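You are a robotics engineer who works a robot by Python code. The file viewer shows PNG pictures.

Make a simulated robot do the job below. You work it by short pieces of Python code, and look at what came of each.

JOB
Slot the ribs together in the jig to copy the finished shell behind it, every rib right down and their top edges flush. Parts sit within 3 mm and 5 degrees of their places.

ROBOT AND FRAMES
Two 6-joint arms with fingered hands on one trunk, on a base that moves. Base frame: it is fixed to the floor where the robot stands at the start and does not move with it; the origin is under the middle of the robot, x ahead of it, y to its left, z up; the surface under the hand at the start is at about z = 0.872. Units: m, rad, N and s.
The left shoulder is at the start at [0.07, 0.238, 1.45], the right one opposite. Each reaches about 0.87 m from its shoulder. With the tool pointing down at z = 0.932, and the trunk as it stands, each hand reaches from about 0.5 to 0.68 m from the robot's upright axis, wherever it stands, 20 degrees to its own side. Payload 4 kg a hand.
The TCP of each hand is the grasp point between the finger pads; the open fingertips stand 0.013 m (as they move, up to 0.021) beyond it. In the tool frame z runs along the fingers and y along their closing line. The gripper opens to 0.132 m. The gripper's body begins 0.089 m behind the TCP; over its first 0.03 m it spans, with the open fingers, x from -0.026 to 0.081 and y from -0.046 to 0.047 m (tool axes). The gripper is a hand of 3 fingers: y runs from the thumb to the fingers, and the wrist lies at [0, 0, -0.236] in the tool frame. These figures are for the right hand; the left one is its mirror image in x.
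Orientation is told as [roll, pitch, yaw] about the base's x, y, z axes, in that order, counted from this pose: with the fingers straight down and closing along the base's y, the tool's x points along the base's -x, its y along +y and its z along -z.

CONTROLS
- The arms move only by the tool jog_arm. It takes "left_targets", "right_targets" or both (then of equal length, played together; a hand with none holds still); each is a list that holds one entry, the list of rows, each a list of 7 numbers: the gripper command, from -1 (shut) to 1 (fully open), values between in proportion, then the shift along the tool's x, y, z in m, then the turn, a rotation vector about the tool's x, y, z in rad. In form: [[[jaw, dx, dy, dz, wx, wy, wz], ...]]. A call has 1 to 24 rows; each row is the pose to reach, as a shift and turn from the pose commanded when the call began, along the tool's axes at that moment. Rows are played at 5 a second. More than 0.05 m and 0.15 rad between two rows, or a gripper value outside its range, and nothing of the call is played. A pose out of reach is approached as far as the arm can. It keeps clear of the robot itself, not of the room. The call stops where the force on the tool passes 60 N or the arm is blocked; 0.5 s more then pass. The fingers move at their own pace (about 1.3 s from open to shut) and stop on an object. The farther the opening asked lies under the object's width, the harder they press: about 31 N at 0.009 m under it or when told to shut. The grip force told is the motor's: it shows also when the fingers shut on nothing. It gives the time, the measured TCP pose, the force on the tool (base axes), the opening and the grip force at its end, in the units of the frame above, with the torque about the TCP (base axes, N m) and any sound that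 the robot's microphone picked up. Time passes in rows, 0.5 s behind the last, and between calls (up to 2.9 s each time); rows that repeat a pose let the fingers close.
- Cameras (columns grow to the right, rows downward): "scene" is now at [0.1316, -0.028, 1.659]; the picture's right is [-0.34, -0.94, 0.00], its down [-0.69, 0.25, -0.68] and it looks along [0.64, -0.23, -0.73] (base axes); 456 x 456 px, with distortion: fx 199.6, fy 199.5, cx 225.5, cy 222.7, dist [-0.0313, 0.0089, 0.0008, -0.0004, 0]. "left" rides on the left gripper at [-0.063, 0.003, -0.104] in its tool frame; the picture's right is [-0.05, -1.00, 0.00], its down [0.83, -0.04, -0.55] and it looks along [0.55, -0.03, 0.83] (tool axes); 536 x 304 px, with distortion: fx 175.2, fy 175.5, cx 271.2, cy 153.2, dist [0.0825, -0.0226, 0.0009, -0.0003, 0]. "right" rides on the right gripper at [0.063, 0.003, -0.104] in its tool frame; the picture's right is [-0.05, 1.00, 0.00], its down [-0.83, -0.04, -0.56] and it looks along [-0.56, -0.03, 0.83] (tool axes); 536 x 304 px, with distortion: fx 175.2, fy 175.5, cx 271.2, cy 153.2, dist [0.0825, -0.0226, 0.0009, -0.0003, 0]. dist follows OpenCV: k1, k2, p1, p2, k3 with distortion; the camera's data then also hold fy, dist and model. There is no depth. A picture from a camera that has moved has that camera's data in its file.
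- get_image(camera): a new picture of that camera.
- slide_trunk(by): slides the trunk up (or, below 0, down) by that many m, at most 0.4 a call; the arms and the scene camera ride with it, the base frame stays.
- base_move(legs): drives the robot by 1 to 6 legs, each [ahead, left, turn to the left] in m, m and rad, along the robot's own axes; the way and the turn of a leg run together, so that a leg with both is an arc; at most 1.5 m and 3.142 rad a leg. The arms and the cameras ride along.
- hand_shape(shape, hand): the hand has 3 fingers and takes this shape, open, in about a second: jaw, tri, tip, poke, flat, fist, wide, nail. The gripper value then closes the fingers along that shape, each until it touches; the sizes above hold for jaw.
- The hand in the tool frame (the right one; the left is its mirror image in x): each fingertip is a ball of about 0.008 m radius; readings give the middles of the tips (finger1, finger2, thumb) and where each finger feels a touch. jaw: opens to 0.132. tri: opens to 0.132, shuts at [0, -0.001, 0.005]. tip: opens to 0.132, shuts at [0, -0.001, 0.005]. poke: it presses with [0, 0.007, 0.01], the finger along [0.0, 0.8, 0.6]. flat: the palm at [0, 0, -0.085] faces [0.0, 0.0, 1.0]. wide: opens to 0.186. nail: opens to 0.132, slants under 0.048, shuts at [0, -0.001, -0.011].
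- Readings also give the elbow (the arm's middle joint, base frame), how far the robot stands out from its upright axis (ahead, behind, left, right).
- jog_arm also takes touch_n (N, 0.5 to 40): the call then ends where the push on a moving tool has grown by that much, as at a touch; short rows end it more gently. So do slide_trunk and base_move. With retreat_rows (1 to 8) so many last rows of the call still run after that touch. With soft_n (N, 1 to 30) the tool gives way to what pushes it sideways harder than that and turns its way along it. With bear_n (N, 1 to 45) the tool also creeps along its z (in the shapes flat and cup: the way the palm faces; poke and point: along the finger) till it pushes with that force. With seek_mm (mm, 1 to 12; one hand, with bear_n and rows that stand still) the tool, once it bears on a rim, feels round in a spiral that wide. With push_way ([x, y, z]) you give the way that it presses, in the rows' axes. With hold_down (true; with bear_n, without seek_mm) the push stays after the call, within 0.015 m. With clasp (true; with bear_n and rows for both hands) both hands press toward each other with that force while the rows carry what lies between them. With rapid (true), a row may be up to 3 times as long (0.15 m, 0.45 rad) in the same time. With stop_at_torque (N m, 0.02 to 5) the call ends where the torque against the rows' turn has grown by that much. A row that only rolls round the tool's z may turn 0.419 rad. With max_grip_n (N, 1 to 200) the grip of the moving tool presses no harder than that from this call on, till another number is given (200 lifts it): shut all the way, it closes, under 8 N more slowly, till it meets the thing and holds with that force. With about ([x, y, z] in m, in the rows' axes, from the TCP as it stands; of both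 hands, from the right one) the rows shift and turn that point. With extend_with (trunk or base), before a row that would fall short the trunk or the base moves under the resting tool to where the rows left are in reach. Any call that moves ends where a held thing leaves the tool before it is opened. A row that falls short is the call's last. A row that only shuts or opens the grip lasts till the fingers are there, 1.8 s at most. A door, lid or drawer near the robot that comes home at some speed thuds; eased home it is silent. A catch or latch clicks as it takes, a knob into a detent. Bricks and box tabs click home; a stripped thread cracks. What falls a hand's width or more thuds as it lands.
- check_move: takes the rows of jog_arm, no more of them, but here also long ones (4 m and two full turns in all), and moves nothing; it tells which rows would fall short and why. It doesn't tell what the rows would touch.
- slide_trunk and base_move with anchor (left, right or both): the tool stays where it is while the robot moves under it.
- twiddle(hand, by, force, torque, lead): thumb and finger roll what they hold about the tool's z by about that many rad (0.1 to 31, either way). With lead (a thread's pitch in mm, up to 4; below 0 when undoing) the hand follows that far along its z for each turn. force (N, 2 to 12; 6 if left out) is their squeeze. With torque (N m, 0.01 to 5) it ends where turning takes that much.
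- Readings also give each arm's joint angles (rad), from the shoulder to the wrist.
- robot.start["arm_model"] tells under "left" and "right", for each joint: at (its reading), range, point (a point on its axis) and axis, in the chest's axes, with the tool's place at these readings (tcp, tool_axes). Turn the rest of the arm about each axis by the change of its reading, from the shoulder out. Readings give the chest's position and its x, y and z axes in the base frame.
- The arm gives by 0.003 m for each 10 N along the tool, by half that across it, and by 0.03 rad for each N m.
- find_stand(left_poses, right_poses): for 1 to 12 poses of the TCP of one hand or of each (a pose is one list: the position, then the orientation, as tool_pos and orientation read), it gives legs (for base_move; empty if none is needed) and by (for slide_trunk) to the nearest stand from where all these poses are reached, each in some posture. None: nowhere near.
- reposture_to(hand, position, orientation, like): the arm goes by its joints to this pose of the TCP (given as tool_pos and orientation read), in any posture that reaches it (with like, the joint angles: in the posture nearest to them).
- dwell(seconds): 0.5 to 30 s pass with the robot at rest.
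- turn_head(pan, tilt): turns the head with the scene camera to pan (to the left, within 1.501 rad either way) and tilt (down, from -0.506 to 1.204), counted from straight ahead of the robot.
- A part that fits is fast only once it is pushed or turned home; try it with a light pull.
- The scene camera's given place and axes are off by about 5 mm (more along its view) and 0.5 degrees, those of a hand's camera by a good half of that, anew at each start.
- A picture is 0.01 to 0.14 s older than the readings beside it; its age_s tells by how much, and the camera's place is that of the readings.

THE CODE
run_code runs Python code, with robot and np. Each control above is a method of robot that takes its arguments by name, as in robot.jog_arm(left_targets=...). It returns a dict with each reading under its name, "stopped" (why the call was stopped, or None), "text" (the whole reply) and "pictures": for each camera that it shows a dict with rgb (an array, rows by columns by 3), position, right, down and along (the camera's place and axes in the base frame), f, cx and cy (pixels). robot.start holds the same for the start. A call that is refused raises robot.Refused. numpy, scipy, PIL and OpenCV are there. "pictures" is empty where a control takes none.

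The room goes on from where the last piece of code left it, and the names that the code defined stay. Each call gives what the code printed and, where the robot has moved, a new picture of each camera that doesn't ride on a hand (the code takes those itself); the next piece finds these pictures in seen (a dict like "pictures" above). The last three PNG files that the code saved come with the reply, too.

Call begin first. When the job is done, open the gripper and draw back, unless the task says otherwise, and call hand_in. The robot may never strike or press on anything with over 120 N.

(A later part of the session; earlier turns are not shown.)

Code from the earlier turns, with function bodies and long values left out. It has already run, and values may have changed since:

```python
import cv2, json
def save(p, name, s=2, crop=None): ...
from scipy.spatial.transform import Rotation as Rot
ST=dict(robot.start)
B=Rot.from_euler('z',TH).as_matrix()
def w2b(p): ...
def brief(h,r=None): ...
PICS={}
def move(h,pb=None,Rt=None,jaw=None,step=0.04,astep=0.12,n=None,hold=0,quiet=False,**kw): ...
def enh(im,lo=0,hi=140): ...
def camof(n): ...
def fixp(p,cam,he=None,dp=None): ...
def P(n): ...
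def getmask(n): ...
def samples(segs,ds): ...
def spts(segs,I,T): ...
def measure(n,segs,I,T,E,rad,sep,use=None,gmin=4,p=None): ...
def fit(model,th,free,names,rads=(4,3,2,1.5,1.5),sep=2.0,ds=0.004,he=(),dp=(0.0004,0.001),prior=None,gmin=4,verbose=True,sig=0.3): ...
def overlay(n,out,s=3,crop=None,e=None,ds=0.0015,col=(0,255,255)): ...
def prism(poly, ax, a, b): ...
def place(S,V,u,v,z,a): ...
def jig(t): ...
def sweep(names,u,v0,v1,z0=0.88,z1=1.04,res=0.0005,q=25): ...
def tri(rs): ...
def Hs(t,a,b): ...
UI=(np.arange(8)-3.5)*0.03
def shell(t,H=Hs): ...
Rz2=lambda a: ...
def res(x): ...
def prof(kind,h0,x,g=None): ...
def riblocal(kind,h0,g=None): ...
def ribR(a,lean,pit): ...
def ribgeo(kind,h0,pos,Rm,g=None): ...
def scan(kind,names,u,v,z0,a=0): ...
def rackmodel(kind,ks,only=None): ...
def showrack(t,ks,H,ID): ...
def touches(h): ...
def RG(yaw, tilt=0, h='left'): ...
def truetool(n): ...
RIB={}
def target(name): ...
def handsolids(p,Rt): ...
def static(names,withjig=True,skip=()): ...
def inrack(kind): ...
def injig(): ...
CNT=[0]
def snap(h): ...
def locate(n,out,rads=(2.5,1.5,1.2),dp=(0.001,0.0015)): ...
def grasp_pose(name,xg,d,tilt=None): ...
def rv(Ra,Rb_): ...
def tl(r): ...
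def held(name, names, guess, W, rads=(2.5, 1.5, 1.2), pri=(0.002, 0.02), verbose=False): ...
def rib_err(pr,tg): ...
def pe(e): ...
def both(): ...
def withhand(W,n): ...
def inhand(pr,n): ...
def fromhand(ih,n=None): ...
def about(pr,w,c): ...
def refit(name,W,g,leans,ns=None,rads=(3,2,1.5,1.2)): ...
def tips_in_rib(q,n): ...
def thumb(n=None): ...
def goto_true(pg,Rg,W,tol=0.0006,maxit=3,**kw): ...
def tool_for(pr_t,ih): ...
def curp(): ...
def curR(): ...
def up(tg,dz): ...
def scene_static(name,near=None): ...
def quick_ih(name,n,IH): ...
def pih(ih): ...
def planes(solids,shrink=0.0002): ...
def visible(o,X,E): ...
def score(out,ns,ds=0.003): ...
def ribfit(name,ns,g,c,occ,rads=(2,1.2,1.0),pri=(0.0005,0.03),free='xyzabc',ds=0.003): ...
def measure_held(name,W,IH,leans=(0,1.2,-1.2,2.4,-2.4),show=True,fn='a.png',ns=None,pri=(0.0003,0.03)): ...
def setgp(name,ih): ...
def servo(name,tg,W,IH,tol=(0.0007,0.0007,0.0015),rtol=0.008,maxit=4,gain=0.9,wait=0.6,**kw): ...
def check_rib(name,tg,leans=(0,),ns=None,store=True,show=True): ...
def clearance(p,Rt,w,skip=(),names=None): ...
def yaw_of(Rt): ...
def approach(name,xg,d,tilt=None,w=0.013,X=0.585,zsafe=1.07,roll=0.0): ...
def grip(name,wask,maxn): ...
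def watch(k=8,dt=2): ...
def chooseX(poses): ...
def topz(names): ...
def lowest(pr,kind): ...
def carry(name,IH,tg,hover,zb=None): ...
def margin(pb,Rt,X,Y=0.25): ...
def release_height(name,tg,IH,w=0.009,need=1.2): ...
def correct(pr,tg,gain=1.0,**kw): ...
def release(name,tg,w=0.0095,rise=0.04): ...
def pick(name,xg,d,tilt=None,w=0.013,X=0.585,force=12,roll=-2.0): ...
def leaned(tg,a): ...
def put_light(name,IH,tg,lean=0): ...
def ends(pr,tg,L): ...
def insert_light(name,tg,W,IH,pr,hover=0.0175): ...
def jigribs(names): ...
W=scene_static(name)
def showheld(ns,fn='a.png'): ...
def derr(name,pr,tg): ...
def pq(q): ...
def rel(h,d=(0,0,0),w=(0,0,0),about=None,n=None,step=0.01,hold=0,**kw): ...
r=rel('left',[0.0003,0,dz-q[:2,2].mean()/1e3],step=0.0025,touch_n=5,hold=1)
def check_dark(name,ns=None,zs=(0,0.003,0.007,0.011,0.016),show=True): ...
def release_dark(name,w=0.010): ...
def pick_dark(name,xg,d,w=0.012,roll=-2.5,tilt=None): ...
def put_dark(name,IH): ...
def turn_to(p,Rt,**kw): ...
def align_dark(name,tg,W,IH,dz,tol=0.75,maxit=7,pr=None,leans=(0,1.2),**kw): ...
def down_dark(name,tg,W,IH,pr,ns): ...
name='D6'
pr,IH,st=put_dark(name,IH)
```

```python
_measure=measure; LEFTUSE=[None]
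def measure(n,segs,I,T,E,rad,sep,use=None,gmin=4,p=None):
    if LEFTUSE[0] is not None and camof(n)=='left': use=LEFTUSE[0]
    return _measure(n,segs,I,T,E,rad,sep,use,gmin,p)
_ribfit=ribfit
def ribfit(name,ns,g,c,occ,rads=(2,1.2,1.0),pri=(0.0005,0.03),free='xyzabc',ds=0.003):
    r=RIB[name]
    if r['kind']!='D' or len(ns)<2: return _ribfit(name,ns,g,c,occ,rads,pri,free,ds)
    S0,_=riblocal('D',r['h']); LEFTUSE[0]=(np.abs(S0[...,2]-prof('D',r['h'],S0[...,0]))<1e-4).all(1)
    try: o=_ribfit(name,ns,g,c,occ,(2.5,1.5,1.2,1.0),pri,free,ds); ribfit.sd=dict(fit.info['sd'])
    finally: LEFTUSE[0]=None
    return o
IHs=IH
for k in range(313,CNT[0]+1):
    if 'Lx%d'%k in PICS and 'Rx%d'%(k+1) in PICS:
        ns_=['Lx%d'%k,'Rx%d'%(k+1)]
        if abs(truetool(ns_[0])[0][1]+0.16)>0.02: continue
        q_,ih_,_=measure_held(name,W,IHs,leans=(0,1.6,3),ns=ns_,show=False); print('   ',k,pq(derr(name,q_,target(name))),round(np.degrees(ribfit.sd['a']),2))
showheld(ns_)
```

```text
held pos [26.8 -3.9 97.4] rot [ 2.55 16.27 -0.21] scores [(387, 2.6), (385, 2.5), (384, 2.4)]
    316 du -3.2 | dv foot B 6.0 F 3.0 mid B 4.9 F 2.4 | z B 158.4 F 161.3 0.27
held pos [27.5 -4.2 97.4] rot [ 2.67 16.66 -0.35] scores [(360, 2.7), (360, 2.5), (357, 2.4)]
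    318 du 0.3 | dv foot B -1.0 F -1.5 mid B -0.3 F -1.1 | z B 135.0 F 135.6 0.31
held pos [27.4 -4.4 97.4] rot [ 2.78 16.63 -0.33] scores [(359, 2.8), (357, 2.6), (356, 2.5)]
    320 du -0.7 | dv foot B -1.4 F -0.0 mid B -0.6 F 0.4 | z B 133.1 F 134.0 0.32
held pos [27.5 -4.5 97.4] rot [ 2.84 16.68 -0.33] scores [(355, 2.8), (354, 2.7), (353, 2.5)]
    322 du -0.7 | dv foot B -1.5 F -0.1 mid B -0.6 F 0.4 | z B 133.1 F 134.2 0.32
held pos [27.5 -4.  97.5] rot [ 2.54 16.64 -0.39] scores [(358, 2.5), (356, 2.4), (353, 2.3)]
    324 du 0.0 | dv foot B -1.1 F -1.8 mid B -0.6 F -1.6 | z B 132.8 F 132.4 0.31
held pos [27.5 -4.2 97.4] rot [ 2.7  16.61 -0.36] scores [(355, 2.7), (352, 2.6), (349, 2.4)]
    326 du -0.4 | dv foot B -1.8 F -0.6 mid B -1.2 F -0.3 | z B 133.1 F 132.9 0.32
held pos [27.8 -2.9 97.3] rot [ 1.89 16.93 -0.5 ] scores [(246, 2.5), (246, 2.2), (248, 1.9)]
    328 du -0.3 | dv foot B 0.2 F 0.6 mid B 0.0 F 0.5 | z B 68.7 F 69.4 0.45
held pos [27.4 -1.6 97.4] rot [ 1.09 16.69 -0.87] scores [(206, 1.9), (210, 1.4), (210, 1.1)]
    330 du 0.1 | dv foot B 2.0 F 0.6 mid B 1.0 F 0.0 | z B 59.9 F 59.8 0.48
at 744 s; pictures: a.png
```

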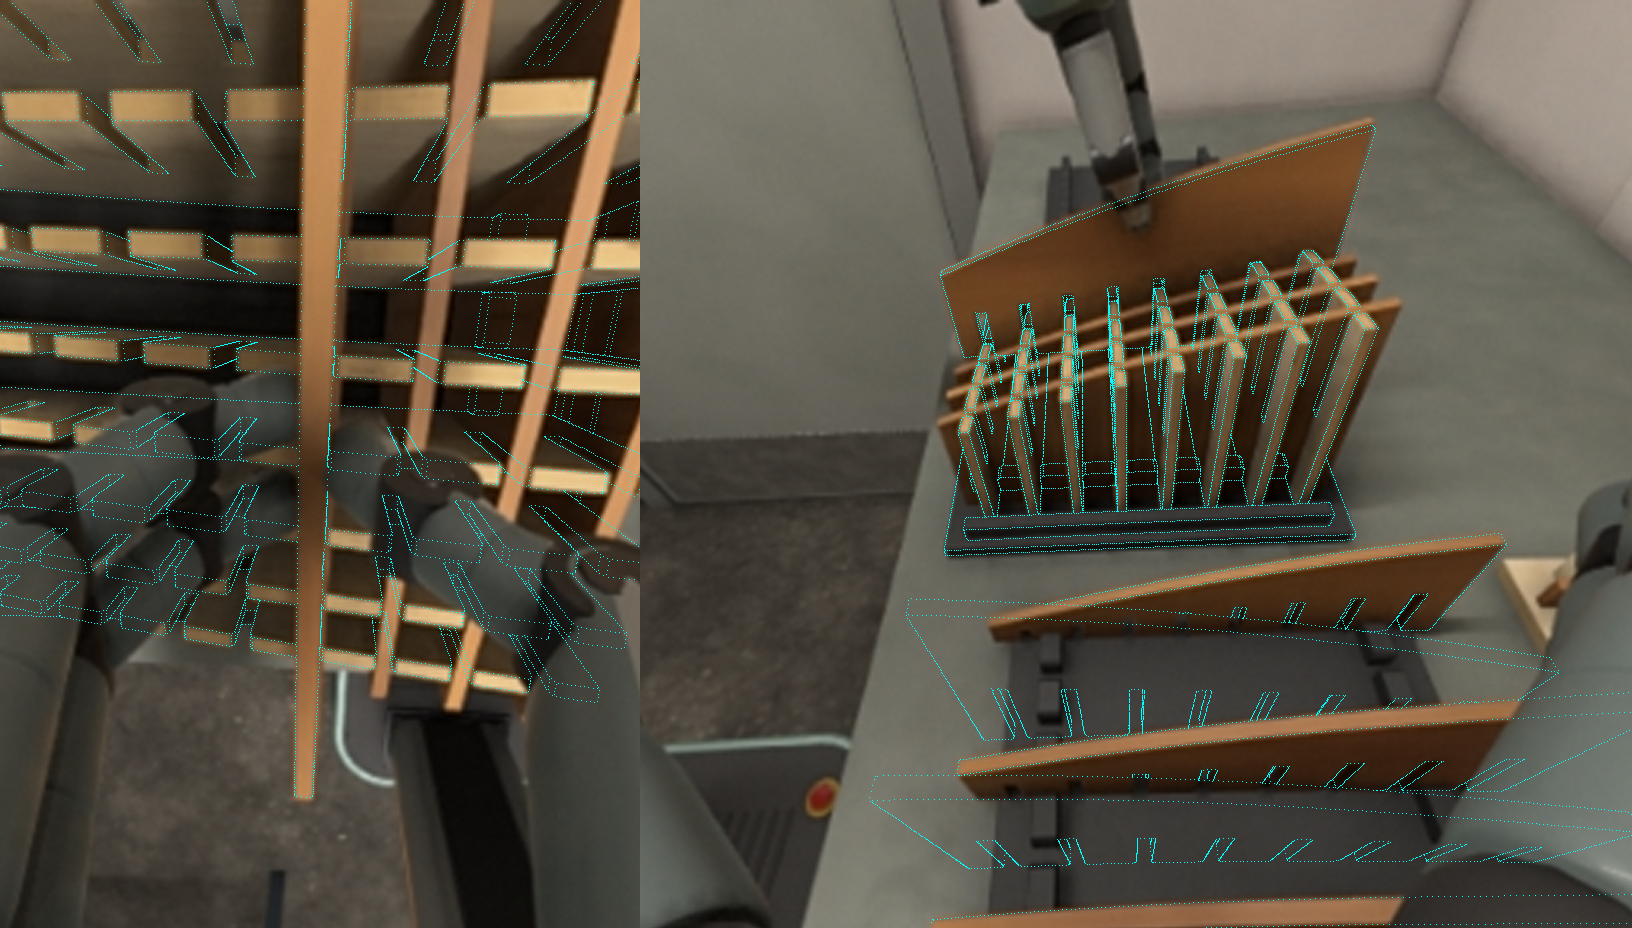

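```python
import inspect
ribfit=_ribfit
W=scene_static('D6'); tg=target('D6')
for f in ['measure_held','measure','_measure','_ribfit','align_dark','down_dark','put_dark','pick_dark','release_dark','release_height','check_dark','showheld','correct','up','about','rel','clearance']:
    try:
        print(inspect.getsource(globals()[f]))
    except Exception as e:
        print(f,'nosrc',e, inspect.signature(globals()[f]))
```

```text
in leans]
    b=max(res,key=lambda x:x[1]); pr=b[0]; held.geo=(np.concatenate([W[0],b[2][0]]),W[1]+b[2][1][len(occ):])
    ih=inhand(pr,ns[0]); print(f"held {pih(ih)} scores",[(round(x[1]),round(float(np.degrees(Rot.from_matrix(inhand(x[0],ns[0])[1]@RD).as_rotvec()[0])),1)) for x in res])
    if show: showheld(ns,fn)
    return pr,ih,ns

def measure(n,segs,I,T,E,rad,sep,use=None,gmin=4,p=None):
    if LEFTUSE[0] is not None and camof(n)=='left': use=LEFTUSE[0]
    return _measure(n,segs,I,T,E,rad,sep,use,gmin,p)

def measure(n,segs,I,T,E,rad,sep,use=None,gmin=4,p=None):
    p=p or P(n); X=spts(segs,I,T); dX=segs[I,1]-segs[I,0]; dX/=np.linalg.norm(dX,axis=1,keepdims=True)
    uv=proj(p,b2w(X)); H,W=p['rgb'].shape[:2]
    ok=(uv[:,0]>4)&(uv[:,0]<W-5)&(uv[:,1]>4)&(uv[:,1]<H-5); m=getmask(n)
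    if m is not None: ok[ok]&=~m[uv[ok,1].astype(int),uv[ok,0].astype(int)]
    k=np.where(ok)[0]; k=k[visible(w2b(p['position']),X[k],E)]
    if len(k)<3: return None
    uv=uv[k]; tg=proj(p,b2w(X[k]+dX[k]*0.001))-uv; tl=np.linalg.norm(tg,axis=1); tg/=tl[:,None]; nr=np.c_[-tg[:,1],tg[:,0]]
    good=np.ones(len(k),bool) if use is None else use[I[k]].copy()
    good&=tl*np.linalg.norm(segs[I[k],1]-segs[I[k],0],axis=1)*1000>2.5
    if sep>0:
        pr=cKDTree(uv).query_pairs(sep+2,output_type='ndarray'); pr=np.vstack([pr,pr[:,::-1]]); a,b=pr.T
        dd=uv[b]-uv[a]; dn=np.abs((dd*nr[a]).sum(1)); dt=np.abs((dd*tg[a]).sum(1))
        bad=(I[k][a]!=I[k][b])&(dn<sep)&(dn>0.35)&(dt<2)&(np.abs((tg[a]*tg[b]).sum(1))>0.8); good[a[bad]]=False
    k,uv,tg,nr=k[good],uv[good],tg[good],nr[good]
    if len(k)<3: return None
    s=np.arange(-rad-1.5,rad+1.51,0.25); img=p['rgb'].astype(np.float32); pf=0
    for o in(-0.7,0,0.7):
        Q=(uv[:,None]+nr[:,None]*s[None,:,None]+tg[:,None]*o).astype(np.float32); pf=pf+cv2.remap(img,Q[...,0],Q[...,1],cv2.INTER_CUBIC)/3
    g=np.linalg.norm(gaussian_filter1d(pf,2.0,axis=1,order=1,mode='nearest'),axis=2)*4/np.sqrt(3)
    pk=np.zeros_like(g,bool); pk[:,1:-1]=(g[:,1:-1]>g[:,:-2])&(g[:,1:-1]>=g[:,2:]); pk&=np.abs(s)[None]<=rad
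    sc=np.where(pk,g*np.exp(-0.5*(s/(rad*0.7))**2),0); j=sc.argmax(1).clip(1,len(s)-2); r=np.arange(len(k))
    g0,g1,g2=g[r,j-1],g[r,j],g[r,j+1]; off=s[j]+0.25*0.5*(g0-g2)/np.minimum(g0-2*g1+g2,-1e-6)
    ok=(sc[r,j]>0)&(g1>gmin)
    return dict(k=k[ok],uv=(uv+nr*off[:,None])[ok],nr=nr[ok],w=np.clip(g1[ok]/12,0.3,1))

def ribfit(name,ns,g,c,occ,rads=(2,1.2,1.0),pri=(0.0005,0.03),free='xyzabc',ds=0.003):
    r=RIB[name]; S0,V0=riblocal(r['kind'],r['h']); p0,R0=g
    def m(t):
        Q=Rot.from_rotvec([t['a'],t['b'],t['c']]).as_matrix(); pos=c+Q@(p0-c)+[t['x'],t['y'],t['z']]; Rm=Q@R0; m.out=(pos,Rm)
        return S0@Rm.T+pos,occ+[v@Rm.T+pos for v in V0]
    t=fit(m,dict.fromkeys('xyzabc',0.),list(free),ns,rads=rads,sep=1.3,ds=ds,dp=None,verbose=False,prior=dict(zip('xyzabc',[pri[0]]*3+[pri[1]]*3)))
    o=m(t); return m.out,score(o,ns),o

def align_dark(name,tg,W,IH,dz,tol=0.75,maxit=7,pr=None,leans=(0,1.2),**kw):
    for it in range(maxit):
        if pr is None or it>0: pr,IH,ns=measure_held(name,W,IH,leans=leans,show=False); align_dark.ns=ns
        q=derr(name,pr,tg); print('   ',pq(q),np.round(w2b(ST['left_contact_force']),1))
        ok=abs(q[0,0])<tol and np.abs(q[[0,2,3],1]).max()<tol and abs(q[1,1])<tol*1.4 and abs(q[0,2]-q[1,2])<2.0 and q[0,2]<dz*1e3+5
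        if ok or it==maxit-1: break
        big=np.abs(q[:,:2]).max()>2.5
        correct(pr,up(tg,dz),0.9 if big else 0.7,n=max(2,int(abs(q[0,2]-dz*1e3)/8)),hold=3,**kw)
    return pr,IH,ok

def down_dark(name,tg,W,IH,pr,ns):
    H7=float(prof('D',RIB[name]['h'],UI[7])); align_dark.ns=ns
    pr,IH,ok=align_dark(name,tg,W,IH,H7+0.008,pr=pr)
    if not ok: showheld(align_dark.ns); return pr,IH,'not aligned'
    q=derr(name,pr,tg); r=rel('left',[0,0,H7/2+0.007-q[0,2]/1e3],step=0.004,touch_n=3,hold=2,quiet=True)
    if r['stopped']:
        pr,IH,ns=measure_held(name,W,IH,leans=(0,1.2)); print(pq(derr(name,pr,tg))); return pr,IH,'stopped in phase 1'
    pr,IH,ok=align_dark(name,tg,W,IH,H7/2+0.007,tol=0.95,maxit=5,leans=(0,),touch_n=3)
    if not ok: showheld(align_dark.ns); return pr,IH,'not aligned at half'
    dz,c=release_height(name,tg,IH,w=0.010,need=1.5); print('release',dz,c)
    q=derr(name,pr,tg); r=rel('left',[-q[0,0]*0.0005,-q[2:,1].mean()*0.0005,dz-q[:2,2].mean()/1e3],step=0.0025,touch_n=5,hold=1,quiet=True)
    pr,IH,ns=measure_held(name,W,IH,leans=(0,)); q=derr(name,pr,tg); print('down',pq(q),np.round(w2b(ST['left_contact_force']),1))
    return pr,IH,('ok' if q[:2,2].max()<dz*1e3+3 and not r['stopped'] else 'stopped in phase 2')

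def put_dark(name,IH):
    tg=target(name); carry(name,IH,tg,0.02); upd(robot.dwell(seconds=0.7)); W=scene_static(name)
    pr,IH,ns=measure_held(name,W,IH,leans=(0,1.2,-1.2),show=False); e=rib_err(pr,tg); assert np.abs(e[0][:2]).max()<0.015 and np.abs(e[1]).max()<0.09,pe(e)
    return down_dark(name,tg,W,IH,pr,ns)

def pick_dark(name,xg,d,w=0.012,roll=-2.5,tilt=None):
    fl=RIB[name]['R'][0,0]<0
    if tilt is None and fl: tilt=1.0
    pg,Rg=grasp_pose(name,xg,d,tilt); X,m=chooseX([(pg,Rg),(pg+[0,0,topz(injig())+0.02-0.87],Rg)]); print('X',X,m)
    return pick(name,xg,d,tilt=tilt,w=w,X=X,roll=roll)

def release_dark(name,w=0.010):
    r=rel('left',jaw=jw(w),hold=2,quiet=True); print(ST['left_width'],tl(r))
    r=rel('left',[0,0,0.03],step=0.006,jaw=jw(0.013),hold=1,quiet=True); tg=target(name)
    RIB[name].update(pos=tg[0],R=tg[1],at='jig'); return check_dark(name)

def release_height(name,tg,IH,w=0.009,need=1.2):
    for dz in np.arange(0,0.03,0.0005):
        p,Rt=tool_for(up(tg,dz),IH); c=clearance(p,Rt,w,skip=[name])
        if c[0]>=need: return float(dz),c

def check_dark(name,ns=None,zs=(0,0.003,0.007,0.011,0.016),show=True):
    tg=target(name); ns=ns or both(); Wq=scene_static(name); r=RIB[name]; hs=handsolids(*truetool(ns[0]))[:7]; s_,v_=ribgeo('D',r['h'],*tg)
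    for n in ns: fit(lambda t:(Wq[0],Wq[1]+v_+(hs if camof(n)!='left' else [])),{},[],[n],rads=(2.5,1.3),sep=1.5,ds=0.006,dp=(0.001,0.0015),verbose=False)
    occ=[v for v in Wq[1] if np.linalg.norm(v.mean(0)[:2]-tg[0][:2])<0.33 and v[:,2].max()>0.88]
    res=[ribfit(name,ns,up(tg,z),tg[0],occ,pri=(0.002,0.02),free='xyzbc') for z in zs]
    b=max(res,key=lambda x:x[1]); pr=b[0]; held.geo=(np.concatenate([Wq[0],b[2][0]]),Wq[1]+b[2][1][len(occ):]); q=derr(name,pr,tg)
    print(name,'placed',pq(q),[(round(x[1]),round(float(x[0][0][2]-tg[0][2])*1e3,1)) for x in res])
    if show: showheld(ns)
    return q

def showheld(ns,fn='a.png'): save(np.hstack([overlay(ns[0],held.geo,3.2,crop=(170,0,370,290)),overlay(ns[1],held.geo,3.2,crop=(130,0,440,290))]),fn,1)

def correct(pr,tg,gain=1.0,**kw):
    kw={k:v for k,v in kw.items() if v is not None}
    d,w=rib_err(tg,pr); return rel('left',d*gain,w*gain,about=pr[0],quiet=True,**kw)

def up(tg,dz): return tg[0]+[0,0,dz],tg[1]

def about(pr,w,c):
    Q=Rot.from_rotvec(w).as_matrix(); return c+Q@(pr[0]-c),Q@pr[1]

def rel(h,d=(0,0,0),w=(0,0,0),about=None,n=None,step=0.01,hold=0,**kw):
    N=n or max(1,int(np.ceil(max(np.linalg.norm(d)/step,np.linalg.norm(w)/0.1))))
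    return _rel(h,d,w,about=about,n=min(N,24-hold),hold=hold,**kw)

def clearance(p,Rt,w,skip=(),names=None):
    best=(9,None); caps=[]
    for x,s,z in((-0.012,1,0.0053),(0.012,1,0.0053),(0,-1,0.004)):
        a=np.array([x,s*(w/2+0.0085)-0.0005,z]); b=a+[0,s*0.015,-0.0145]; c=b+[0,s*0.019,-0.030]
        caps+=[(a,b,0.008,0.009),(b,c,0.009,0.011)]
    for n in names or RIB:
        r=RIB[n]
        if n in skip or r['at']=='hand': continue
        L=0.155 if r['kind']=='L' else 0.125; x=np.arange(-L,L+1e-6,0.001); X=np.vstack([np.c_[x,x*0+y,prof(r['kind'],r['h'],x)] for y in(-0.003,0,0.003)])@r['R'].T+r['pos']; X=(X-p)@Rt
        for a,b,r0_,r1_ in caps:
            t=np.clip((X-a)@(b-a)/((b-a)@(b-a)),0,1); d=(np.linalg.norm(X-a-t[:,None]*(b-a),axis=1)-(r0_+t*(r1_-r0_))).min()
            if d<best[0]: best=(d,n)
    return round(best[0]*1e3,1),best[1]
at 744 s; pictures: none, as the robot has not moved
```

```python
measure=_measure
r=rel('left',[0,0,0.009],step=0.003,hold=3,quiet=True); brief(r)
pr,IH2,ns=measure_held('D6',W,IH,leans=(-1.2,0,0.8,1.4,1.9,2.4,3.2))
print(pq(derr('D6',pr,tg)))
```

```text
Traceback (most recent call last):
  File "code84", line 2, in <module>
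    r=rel('left',[0,0,0.009],step=0.003,hold=3,quiet=True); brief(r)
                                                            ~~~~~^^^
  File "code5", line 16, in brief
    p,Rr=pose(h); e=np.degrees(Rot.from_matrix(B.T@Rr@RD).as_euler('xyz'))
         ~~~~^^^
  File "code3", line 13, in pose
    def pose(h): return np.array(ST[h+'_tool_pos'],float), rpy2R(ST[h+'_orientation'])
                                    ~^~~~~~~~~~~~
TypeError: unsupported operand type(s) for +: 'dict' and 'str'
at 746 s; pictures: scene
```

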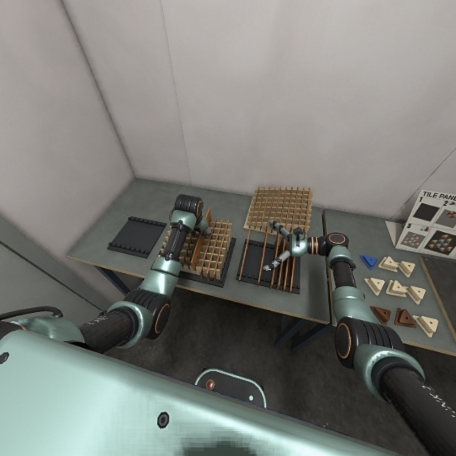

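```python
brief('left')
pr,IH2,ns=measure_held('D6',W,IH,leans=(-1.2,0,0.8,1.4,1.9,2.4,3.2))
print(pq(derr('D6',pr,tg)))
```

```text
l t=746 p=[ 0.6147 -0.1583  1.0424] rpy=[  2.29 -16.79  -1.21] F=[ 0.1 -1.1 -1. ] T=[ 0.01  0.02 -0.03] w=0.0051 g=11.6 
held pos [27.6 -3.1 97.5] rot [ 2.12 16.81 -0.11] scores [(286, 2.1), (286, 2.1), (286, 2.1), (286, 2.1), (286, 2.1), (286, 2.1), (257, -1.3)]
du 0.1 | dv foot B -0.5 F 1.2 mid B -0.5 F 1.2 | z B 67.5 F 67.8
at 746 s; pictures: a.png
```

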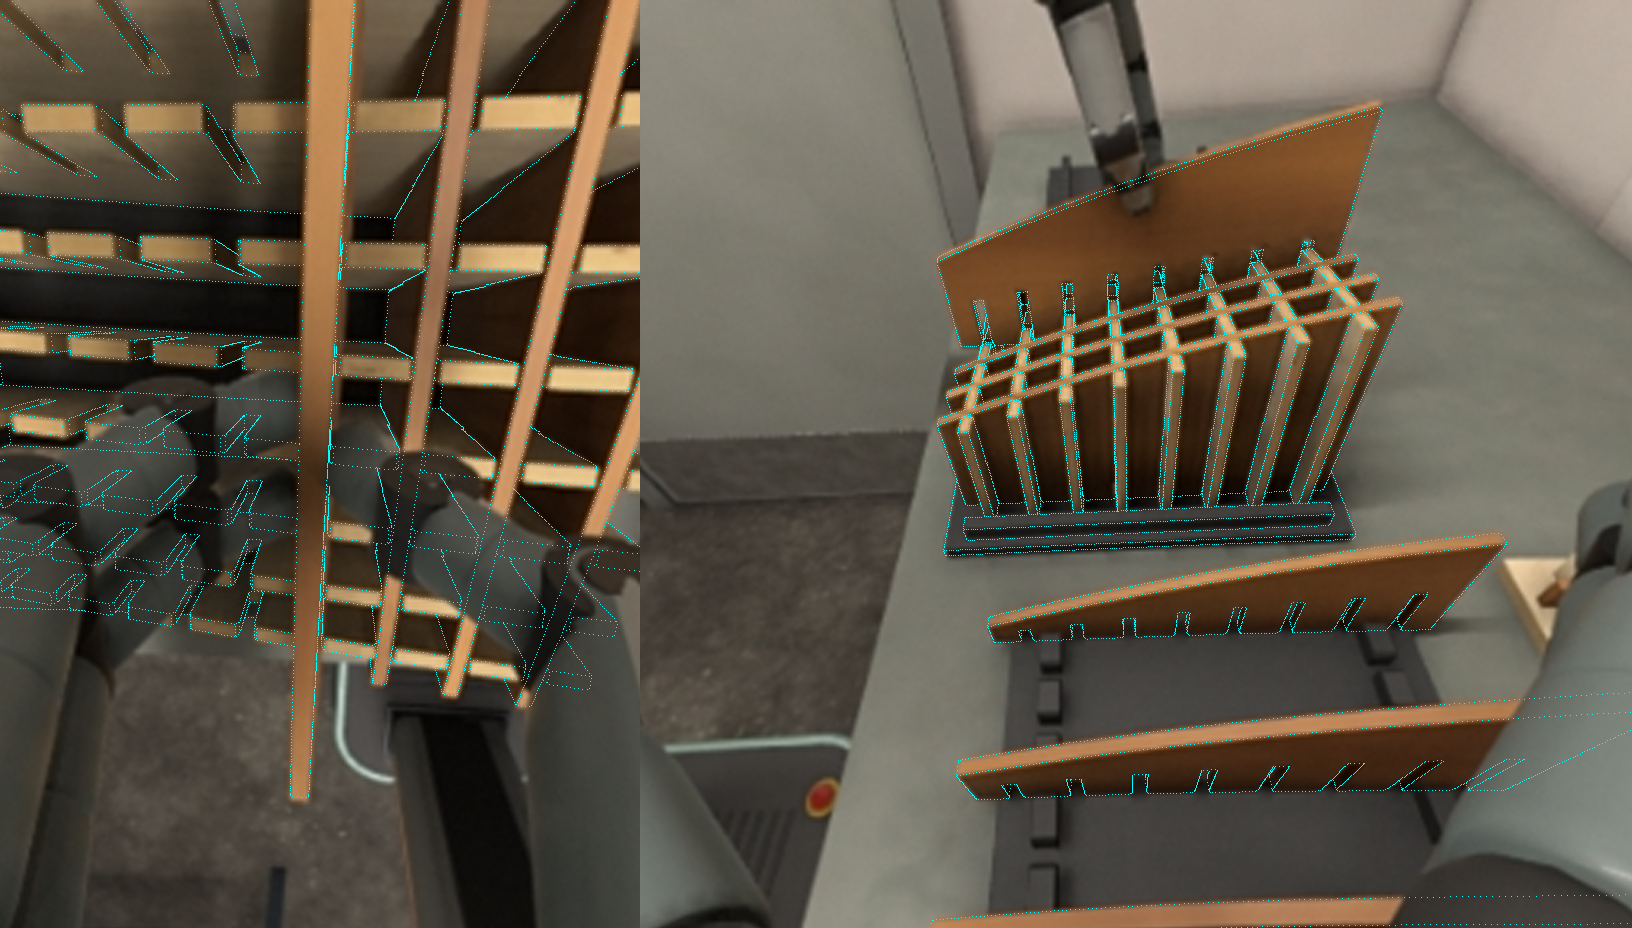

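```python
pr,IH2,ns=measure_held('D6',W,IH,leans=(-1.5,-1.8,-2.1,-2.5,-3.0),ns=ns,show=False)
print(pq(derr('D6',pr,tg)))
save(np.hstack([cv2.resize(PICS[ns[0]]['rgb'][0:150,240:310],None,fx=7,fy=7,interpolation=cv2.INTER_CUBIC),overlay(ns[0],held.geo,7,crop=(240,0,310,150))]),'a.png',1)
```

```text
held pos [27.5 -6.1 97.4] rot [ 3.93 16.68  0.11] scores [(285, 2.1), (291, 3.9), (292, 3.9), (290, 3.9), (290, 3.9)]
du 0.1 | dv foot B -4.5 F -0.9 mid B -2.6 F 0.1 | z B 67.7 F 67.5
at 746 s; pictures: a.png
```

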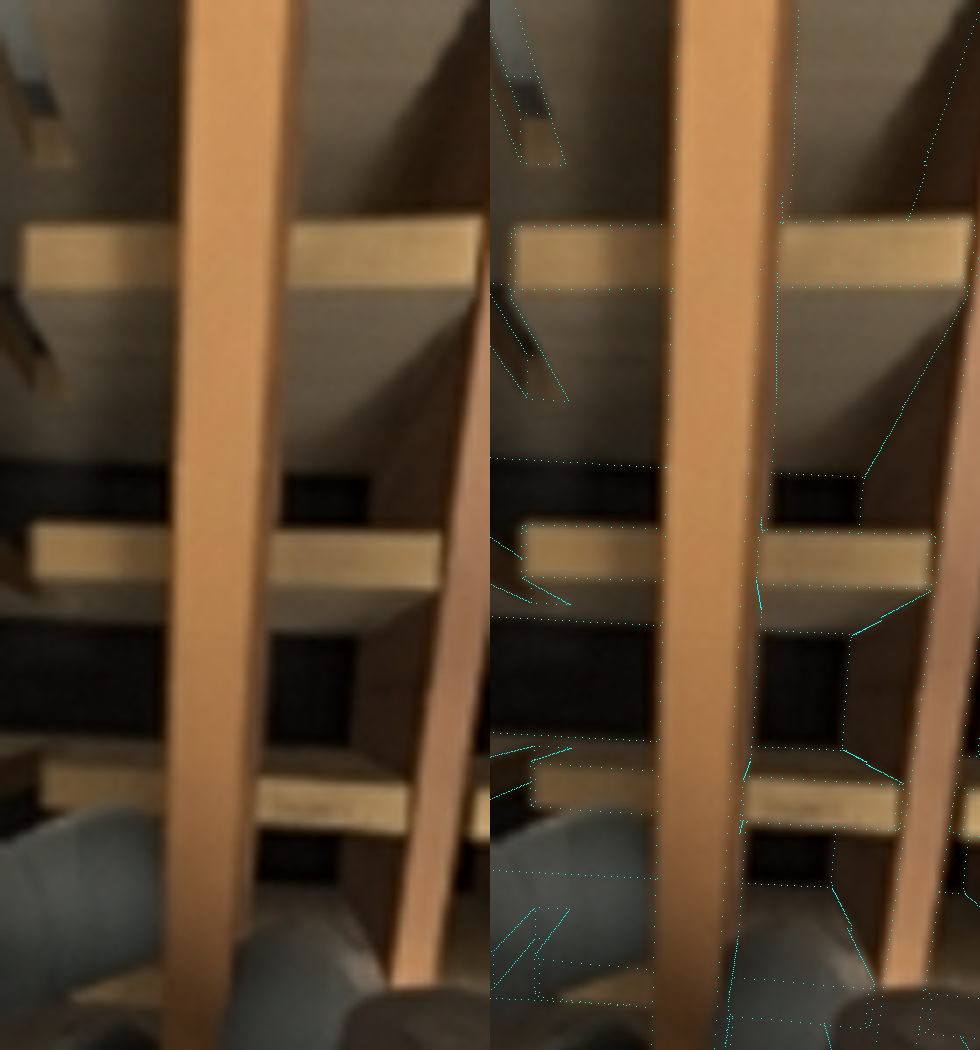

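```python
IH=IH2; name='D6'
H7=float(prof('D',RIB[name]['h'],UI[7])); print(H7)
align_dark.ns=ns
pr,IH,ok=align_dark(name,tg,W,IH,H7/2+0.007,tol=0.8,maxit=6,pr=pr,leans=(0,-0.4),touch_n=3)
ns=align_dark.ns
def zoomheld(ns,fn='a.png'):
    save(np.hstack([cv2.resize(PICS[ns[0]]['rgb'][0:150,240:310],None,fx=6,fy=6,interpolation=cv2.INTER_CUBIC),overlay(ns[0],held.geo,6,crop=(240,0,310,150)),overlay(ns[1],held.geo,6,crop=(200,20,380,170))]),fn,1)
print(ok); zoomheld(ns)
```

```text
0.12464337037617093
    du 0.1 | dv foot B -4.5 F -0.9 mid B -2.6 F 0.1 | z B 67.7 F 67.5 [ 0.1 -1.1 -1. ]
held pos [27.3 -5.9 97.4] rot [ 3.85 16.56  0.5 ] scores [(259, 3.9), (259, 3.9)]
    du 0.0 | dv foot B -1.9 F 0.2 mid B -1.6 F 0.3 | z B 69.2 F 68.8 [-0.   0.1 -0.4]
held pos [27.2 -6.  97.4] rot [ 3.92 16.54  0.44] scores [(264, 3.9), (264, 3.9)]
    du 0.1 | dv foot B -0.1 F -0.1 mid B -0.3 F -0.2 | z B 68.7 F 68.8 [-0.3 -0.3 -1.5]
True
at 748 s; pictures: scene, a.png
```

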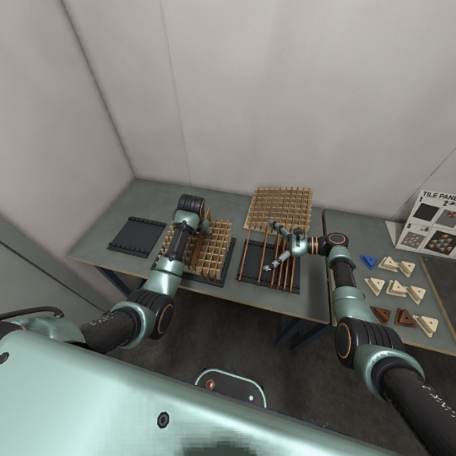

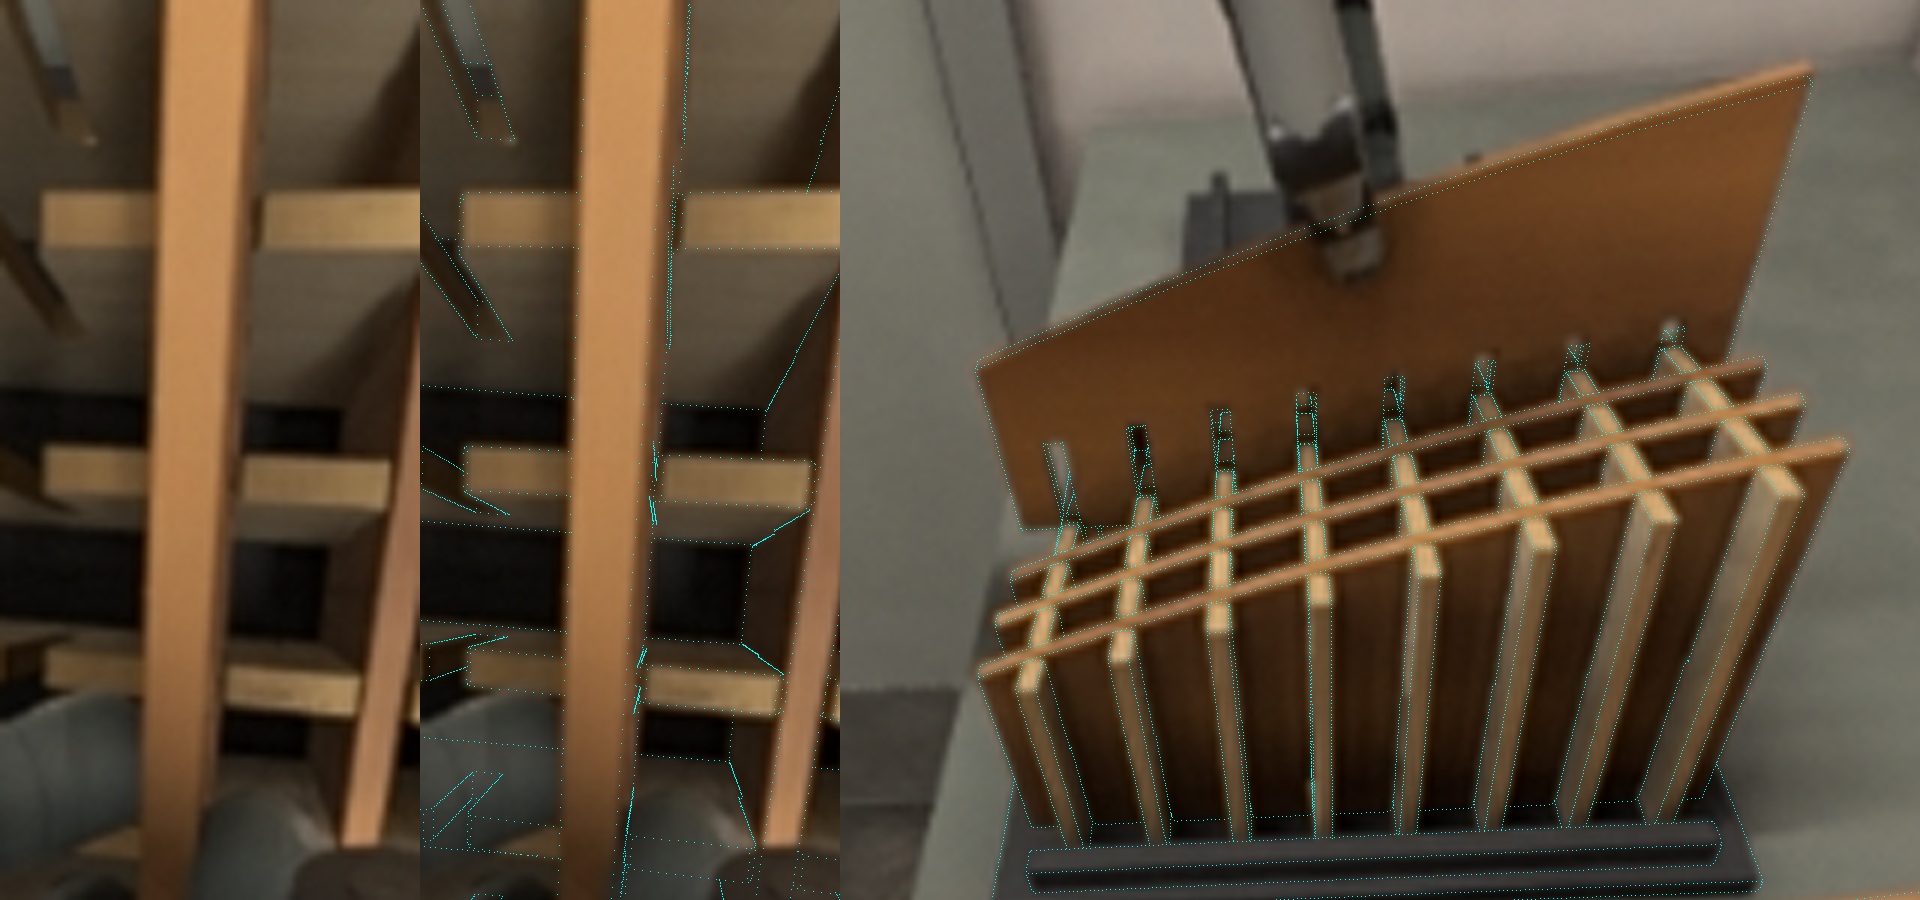

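```python
def finish_dark(name,tg,W,IH,pr):
    dz,c=release_height(name,tg,IH,w=0.010,need=1.5); print('release',dz,c)
    q=derr(name,pr,tg); r=rel('left',[-q[0,0]*0.0005,-q[2:,1].mean()*0.0005,dz-q[:2,2].mean()/1e3],step=0.0025,touch_n=5,hold=1,quiet=True)
    pr,IH,ns=measure_held(name,W,IH,leans=(0,)); q=derr(name,pr,tg); print('down',pq(q),np.round(w2b(ST['left_contact_force']),1),r['stopped'])
    return pr,IH,('ok' if q[:2,2].max()<dz*1e3+3 and not r['stopped'] else 'stopped in phase 2')
pr,IH,st=finish_dark(name,tg,W,IH,pr); print(st)
```

```text
release 0.014 (np.float64(1.7), 'D7')
held pos [27.5 -6.6 97.2] rot [ 4.26 16.82  0.52] scores [(170, 4.3)]
down du -0.7 | dv foot B -0.3 F 0.2 mid B -0.1 F 0.3 | z B 13.4 F 14.9 [-0.2 -0.6 -0.8] None
ok
at 753 s; pictures: scene, a.png
```

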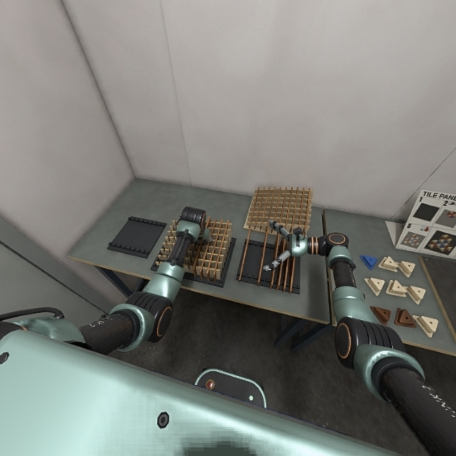

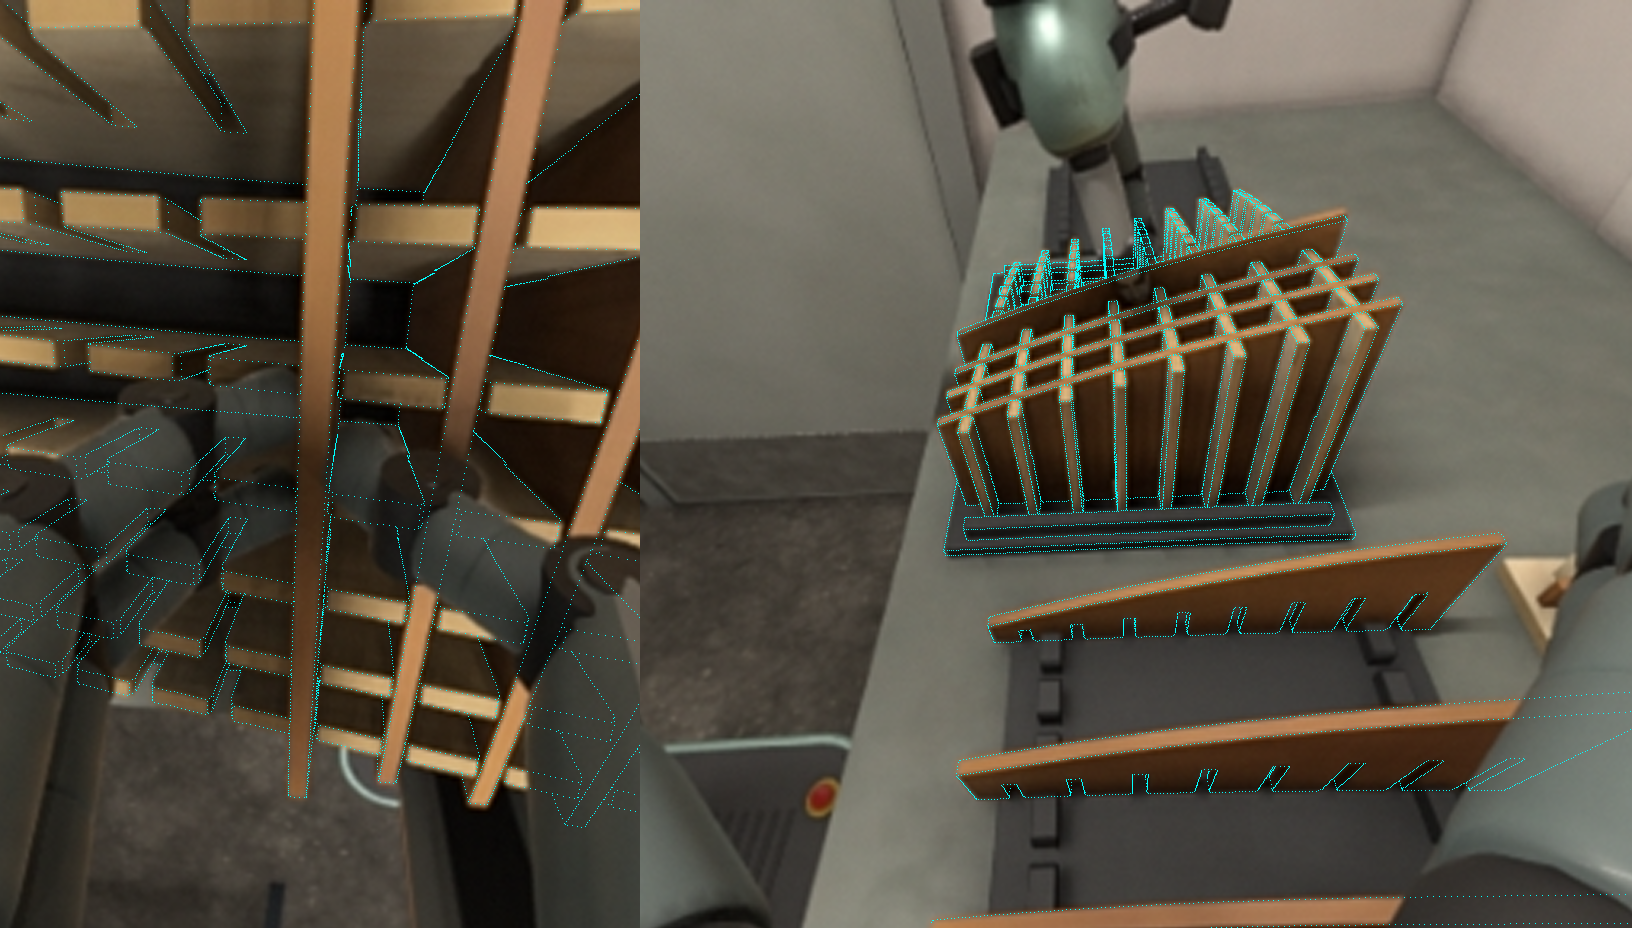

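```python
q=release_dark('D6'); print(ST.get('text','')[-300:] if isinstance(ST.get('text',''),str) else '')
```

```text
0.0093 ['left_fingertips: [[-0.0118, 0.0114, 0.0056], [0.012, 0.0125, 0.0056], [-0.0001, -0.0134, 0.0036]]']
D6 placed du 0.4 | dv foot B -0.4 F 0.1 mid B -0.4 F 0.1 | z B 0.6 F 0.3 [(190, 0.3), (191, 0.5), (158, 4.8), (105, 11.3), (90, 15.7)]
.538, -1.396]
trunk travel left (down, up): [-0.939, 0.001]
robot x, y, heading: [-0.1006, -0.395, -0.263]
stands out: [0.695, 0.271, 0.3, 0.294]
chest position: [-0.0964, -0.394, 1.4924]
chest axes: [[0.9656, -0.26, -0.003], [0.26, 0.9656, 0.0], [0.0029, -0.0008, 1.0]]
head pan, tilt: [0.251, 0.85]
at 756 s; pictures: scene, a.png
```

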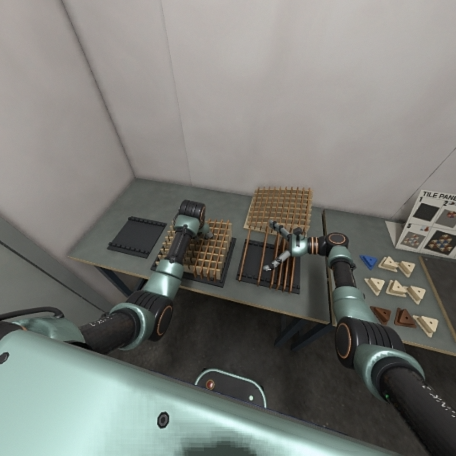

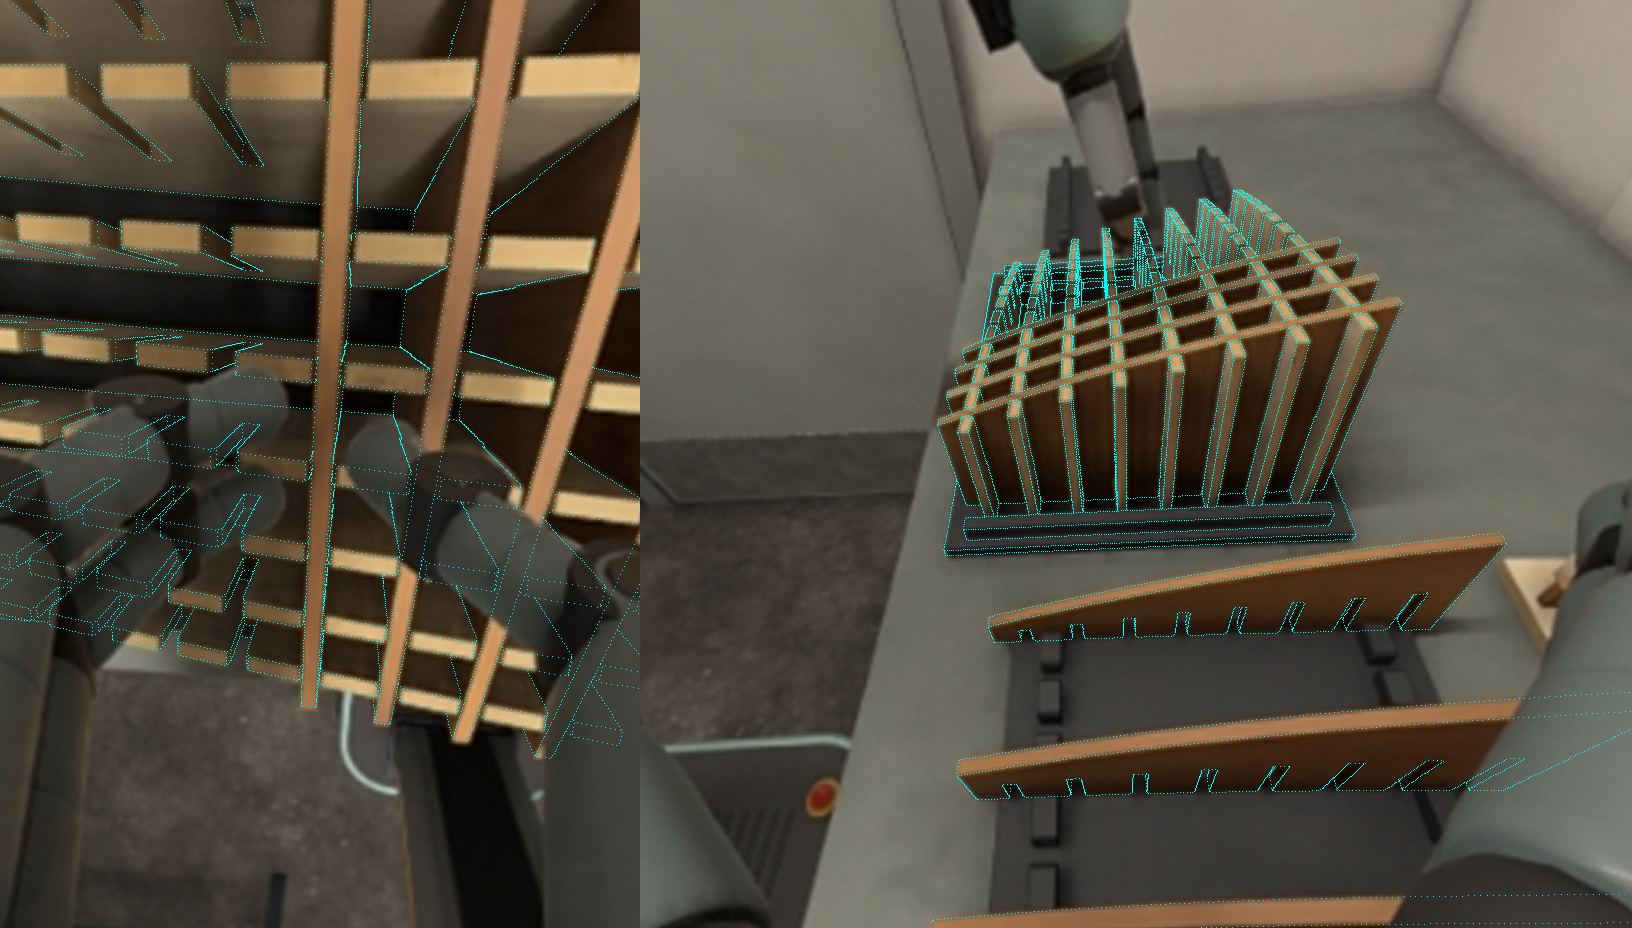

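```python
for n in RIB:
    if RIB[n]['at']=='rack': print(n,RIB[n]['h'],np.round(RIB[n]['pos'],4),np.round(np.degrees(Rot.from_matrix(RIB[n]['R']).as_rotvec()),2))
```

```text
D0 0.06016129553226633 [ 0.6454 -0.3515  0.8701] [ 0.    0.   -0.25]
D3 0.08380834656208212 [ 0.6451 -0.4321  0.8701] [ 0.    0.   -0.21]
D4 0.0905001118176434 [ 0.6449 -0.4863  0.8701] [ 0.    0.   -0.24]
D5 0.09681008147024243 [ 0.6448 -0.5135  0.8701] [ 0.    0.   -0.24]
D2 0.07624183915451241 [ 0.6446 -0.5405  0.8701] [ 0.    0.   -0.19]
D1 0.06828826998023306 [ 0.6446 -0.5678  0.8701] [ 0.    0.   -0.26]
at 756 s; pictures: none, as the robot has not moved
```

```python
def clr(name,xg,d,w,roll,tilt=None,dy=0):
    pg,Rg=grasp_pose(name,xg,d,tilt)
    if roll: pg,Rg=about((pg,Rg),Rg[:,0]*np.radians(roll),pg+Rg@[0,0,0.0047])
    return clearance(pg+[0,dy,0],Rg,w,skip=[name])
for xg in (0.0,0.03):
  for d in (0.004,0.005,0.006):
    for w in (0.010,0.012):
        print(xg,d,w,[(roll,float(clr('D5',xg,d,w,roll)[0]),clr('D5',xg,d,w,roll)[1]) for roll in(0,-2.5,-5,-8)])
print(ST['left_fingertips'])
```

```text
0.0 0.004 0.01 [(0, 0.2, 'D4'), (-2.5, 0.9, 'D4'), (-5, 1.6, 'D4'), (-8, 2.4, 'D4')]
0.0 0.004 0.012 [(0, -0.4, 'D4'), (-2.5, 0.3, 'D4'), (-5, 0.9, 'D4'), (-8, 1.7, 'D4')]
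0.0 0.005 0.01 [(0, -0.5, 'D4'), (-2.5, 0.2, 'D4'), (-5, 0.9, 'D4'), (-8, 1.7, 'D4')]
0.0 0.005 0.012 [(0, -1.2, 'D4'), (-2.5, -0.4, 'D4'), (-5, 0.3, 'D4'), (-8, 1.0, 'D4')]
0.0 0.006 0.01 [(0, -1.2, 'D4'), (-2.5, -0.5, 'D4'), (-5, 0.2, 'D4'), (-8, 1.1, 'D4')]
0.0 0.006 0.012 [(0, -1.9, 'D4'), (-2.5, -1.2, 'D4'), (-5, -0.4, 'D4'), (-8, 0.4, 'D4')]
0.03 0.004 0.01 [(0, 0.3, 'D4'), (-2.5, 1.0, 'D4'), (-5, 1.6, 'D4'), (-8, 2.4, 'D4')]
0.03 0.004 0.012 [(0, -0.4, 'D4'), (-2.5, 0.3, 'D4'), (-5, 1.0, 'D4'), (-8, 1.7, 'D4')]
0.03 0.005 0.01 [(0, -0.5, 'D4'), (-2.5, 0.3, 'D4'), (-5, 0.9, 'D4'), (-8, 1.7, 'D4')]
0.03 0.005 0.012 [(0, -1.1, 'D4'), (-2.5, -0.4, 'D4'), (-5, 0.3, 'D4'), (-8, 1.1, 'D4')]
0.03 0.006 0.01 [(0, -1.2, 'D4'), (-2.5, -0.5, 'D4'), (-5, 0.3, 'D4'), (-8, 1.1, 'D4')]
0.03 0.006 0.012 [(0, -1.9, 'D4'), (-2.5, -1.1, 'D4'), (-5, -0.4, 'D4'), (-8, 0.4, 'D4')]
[[-0.0116, 0.0131, 0.005], [0.0114, 0.0149, 0.0047], [-0.0003, -0.0165, 0.0034]]
at 756 s; pictures: none, as the robot has not moved
```

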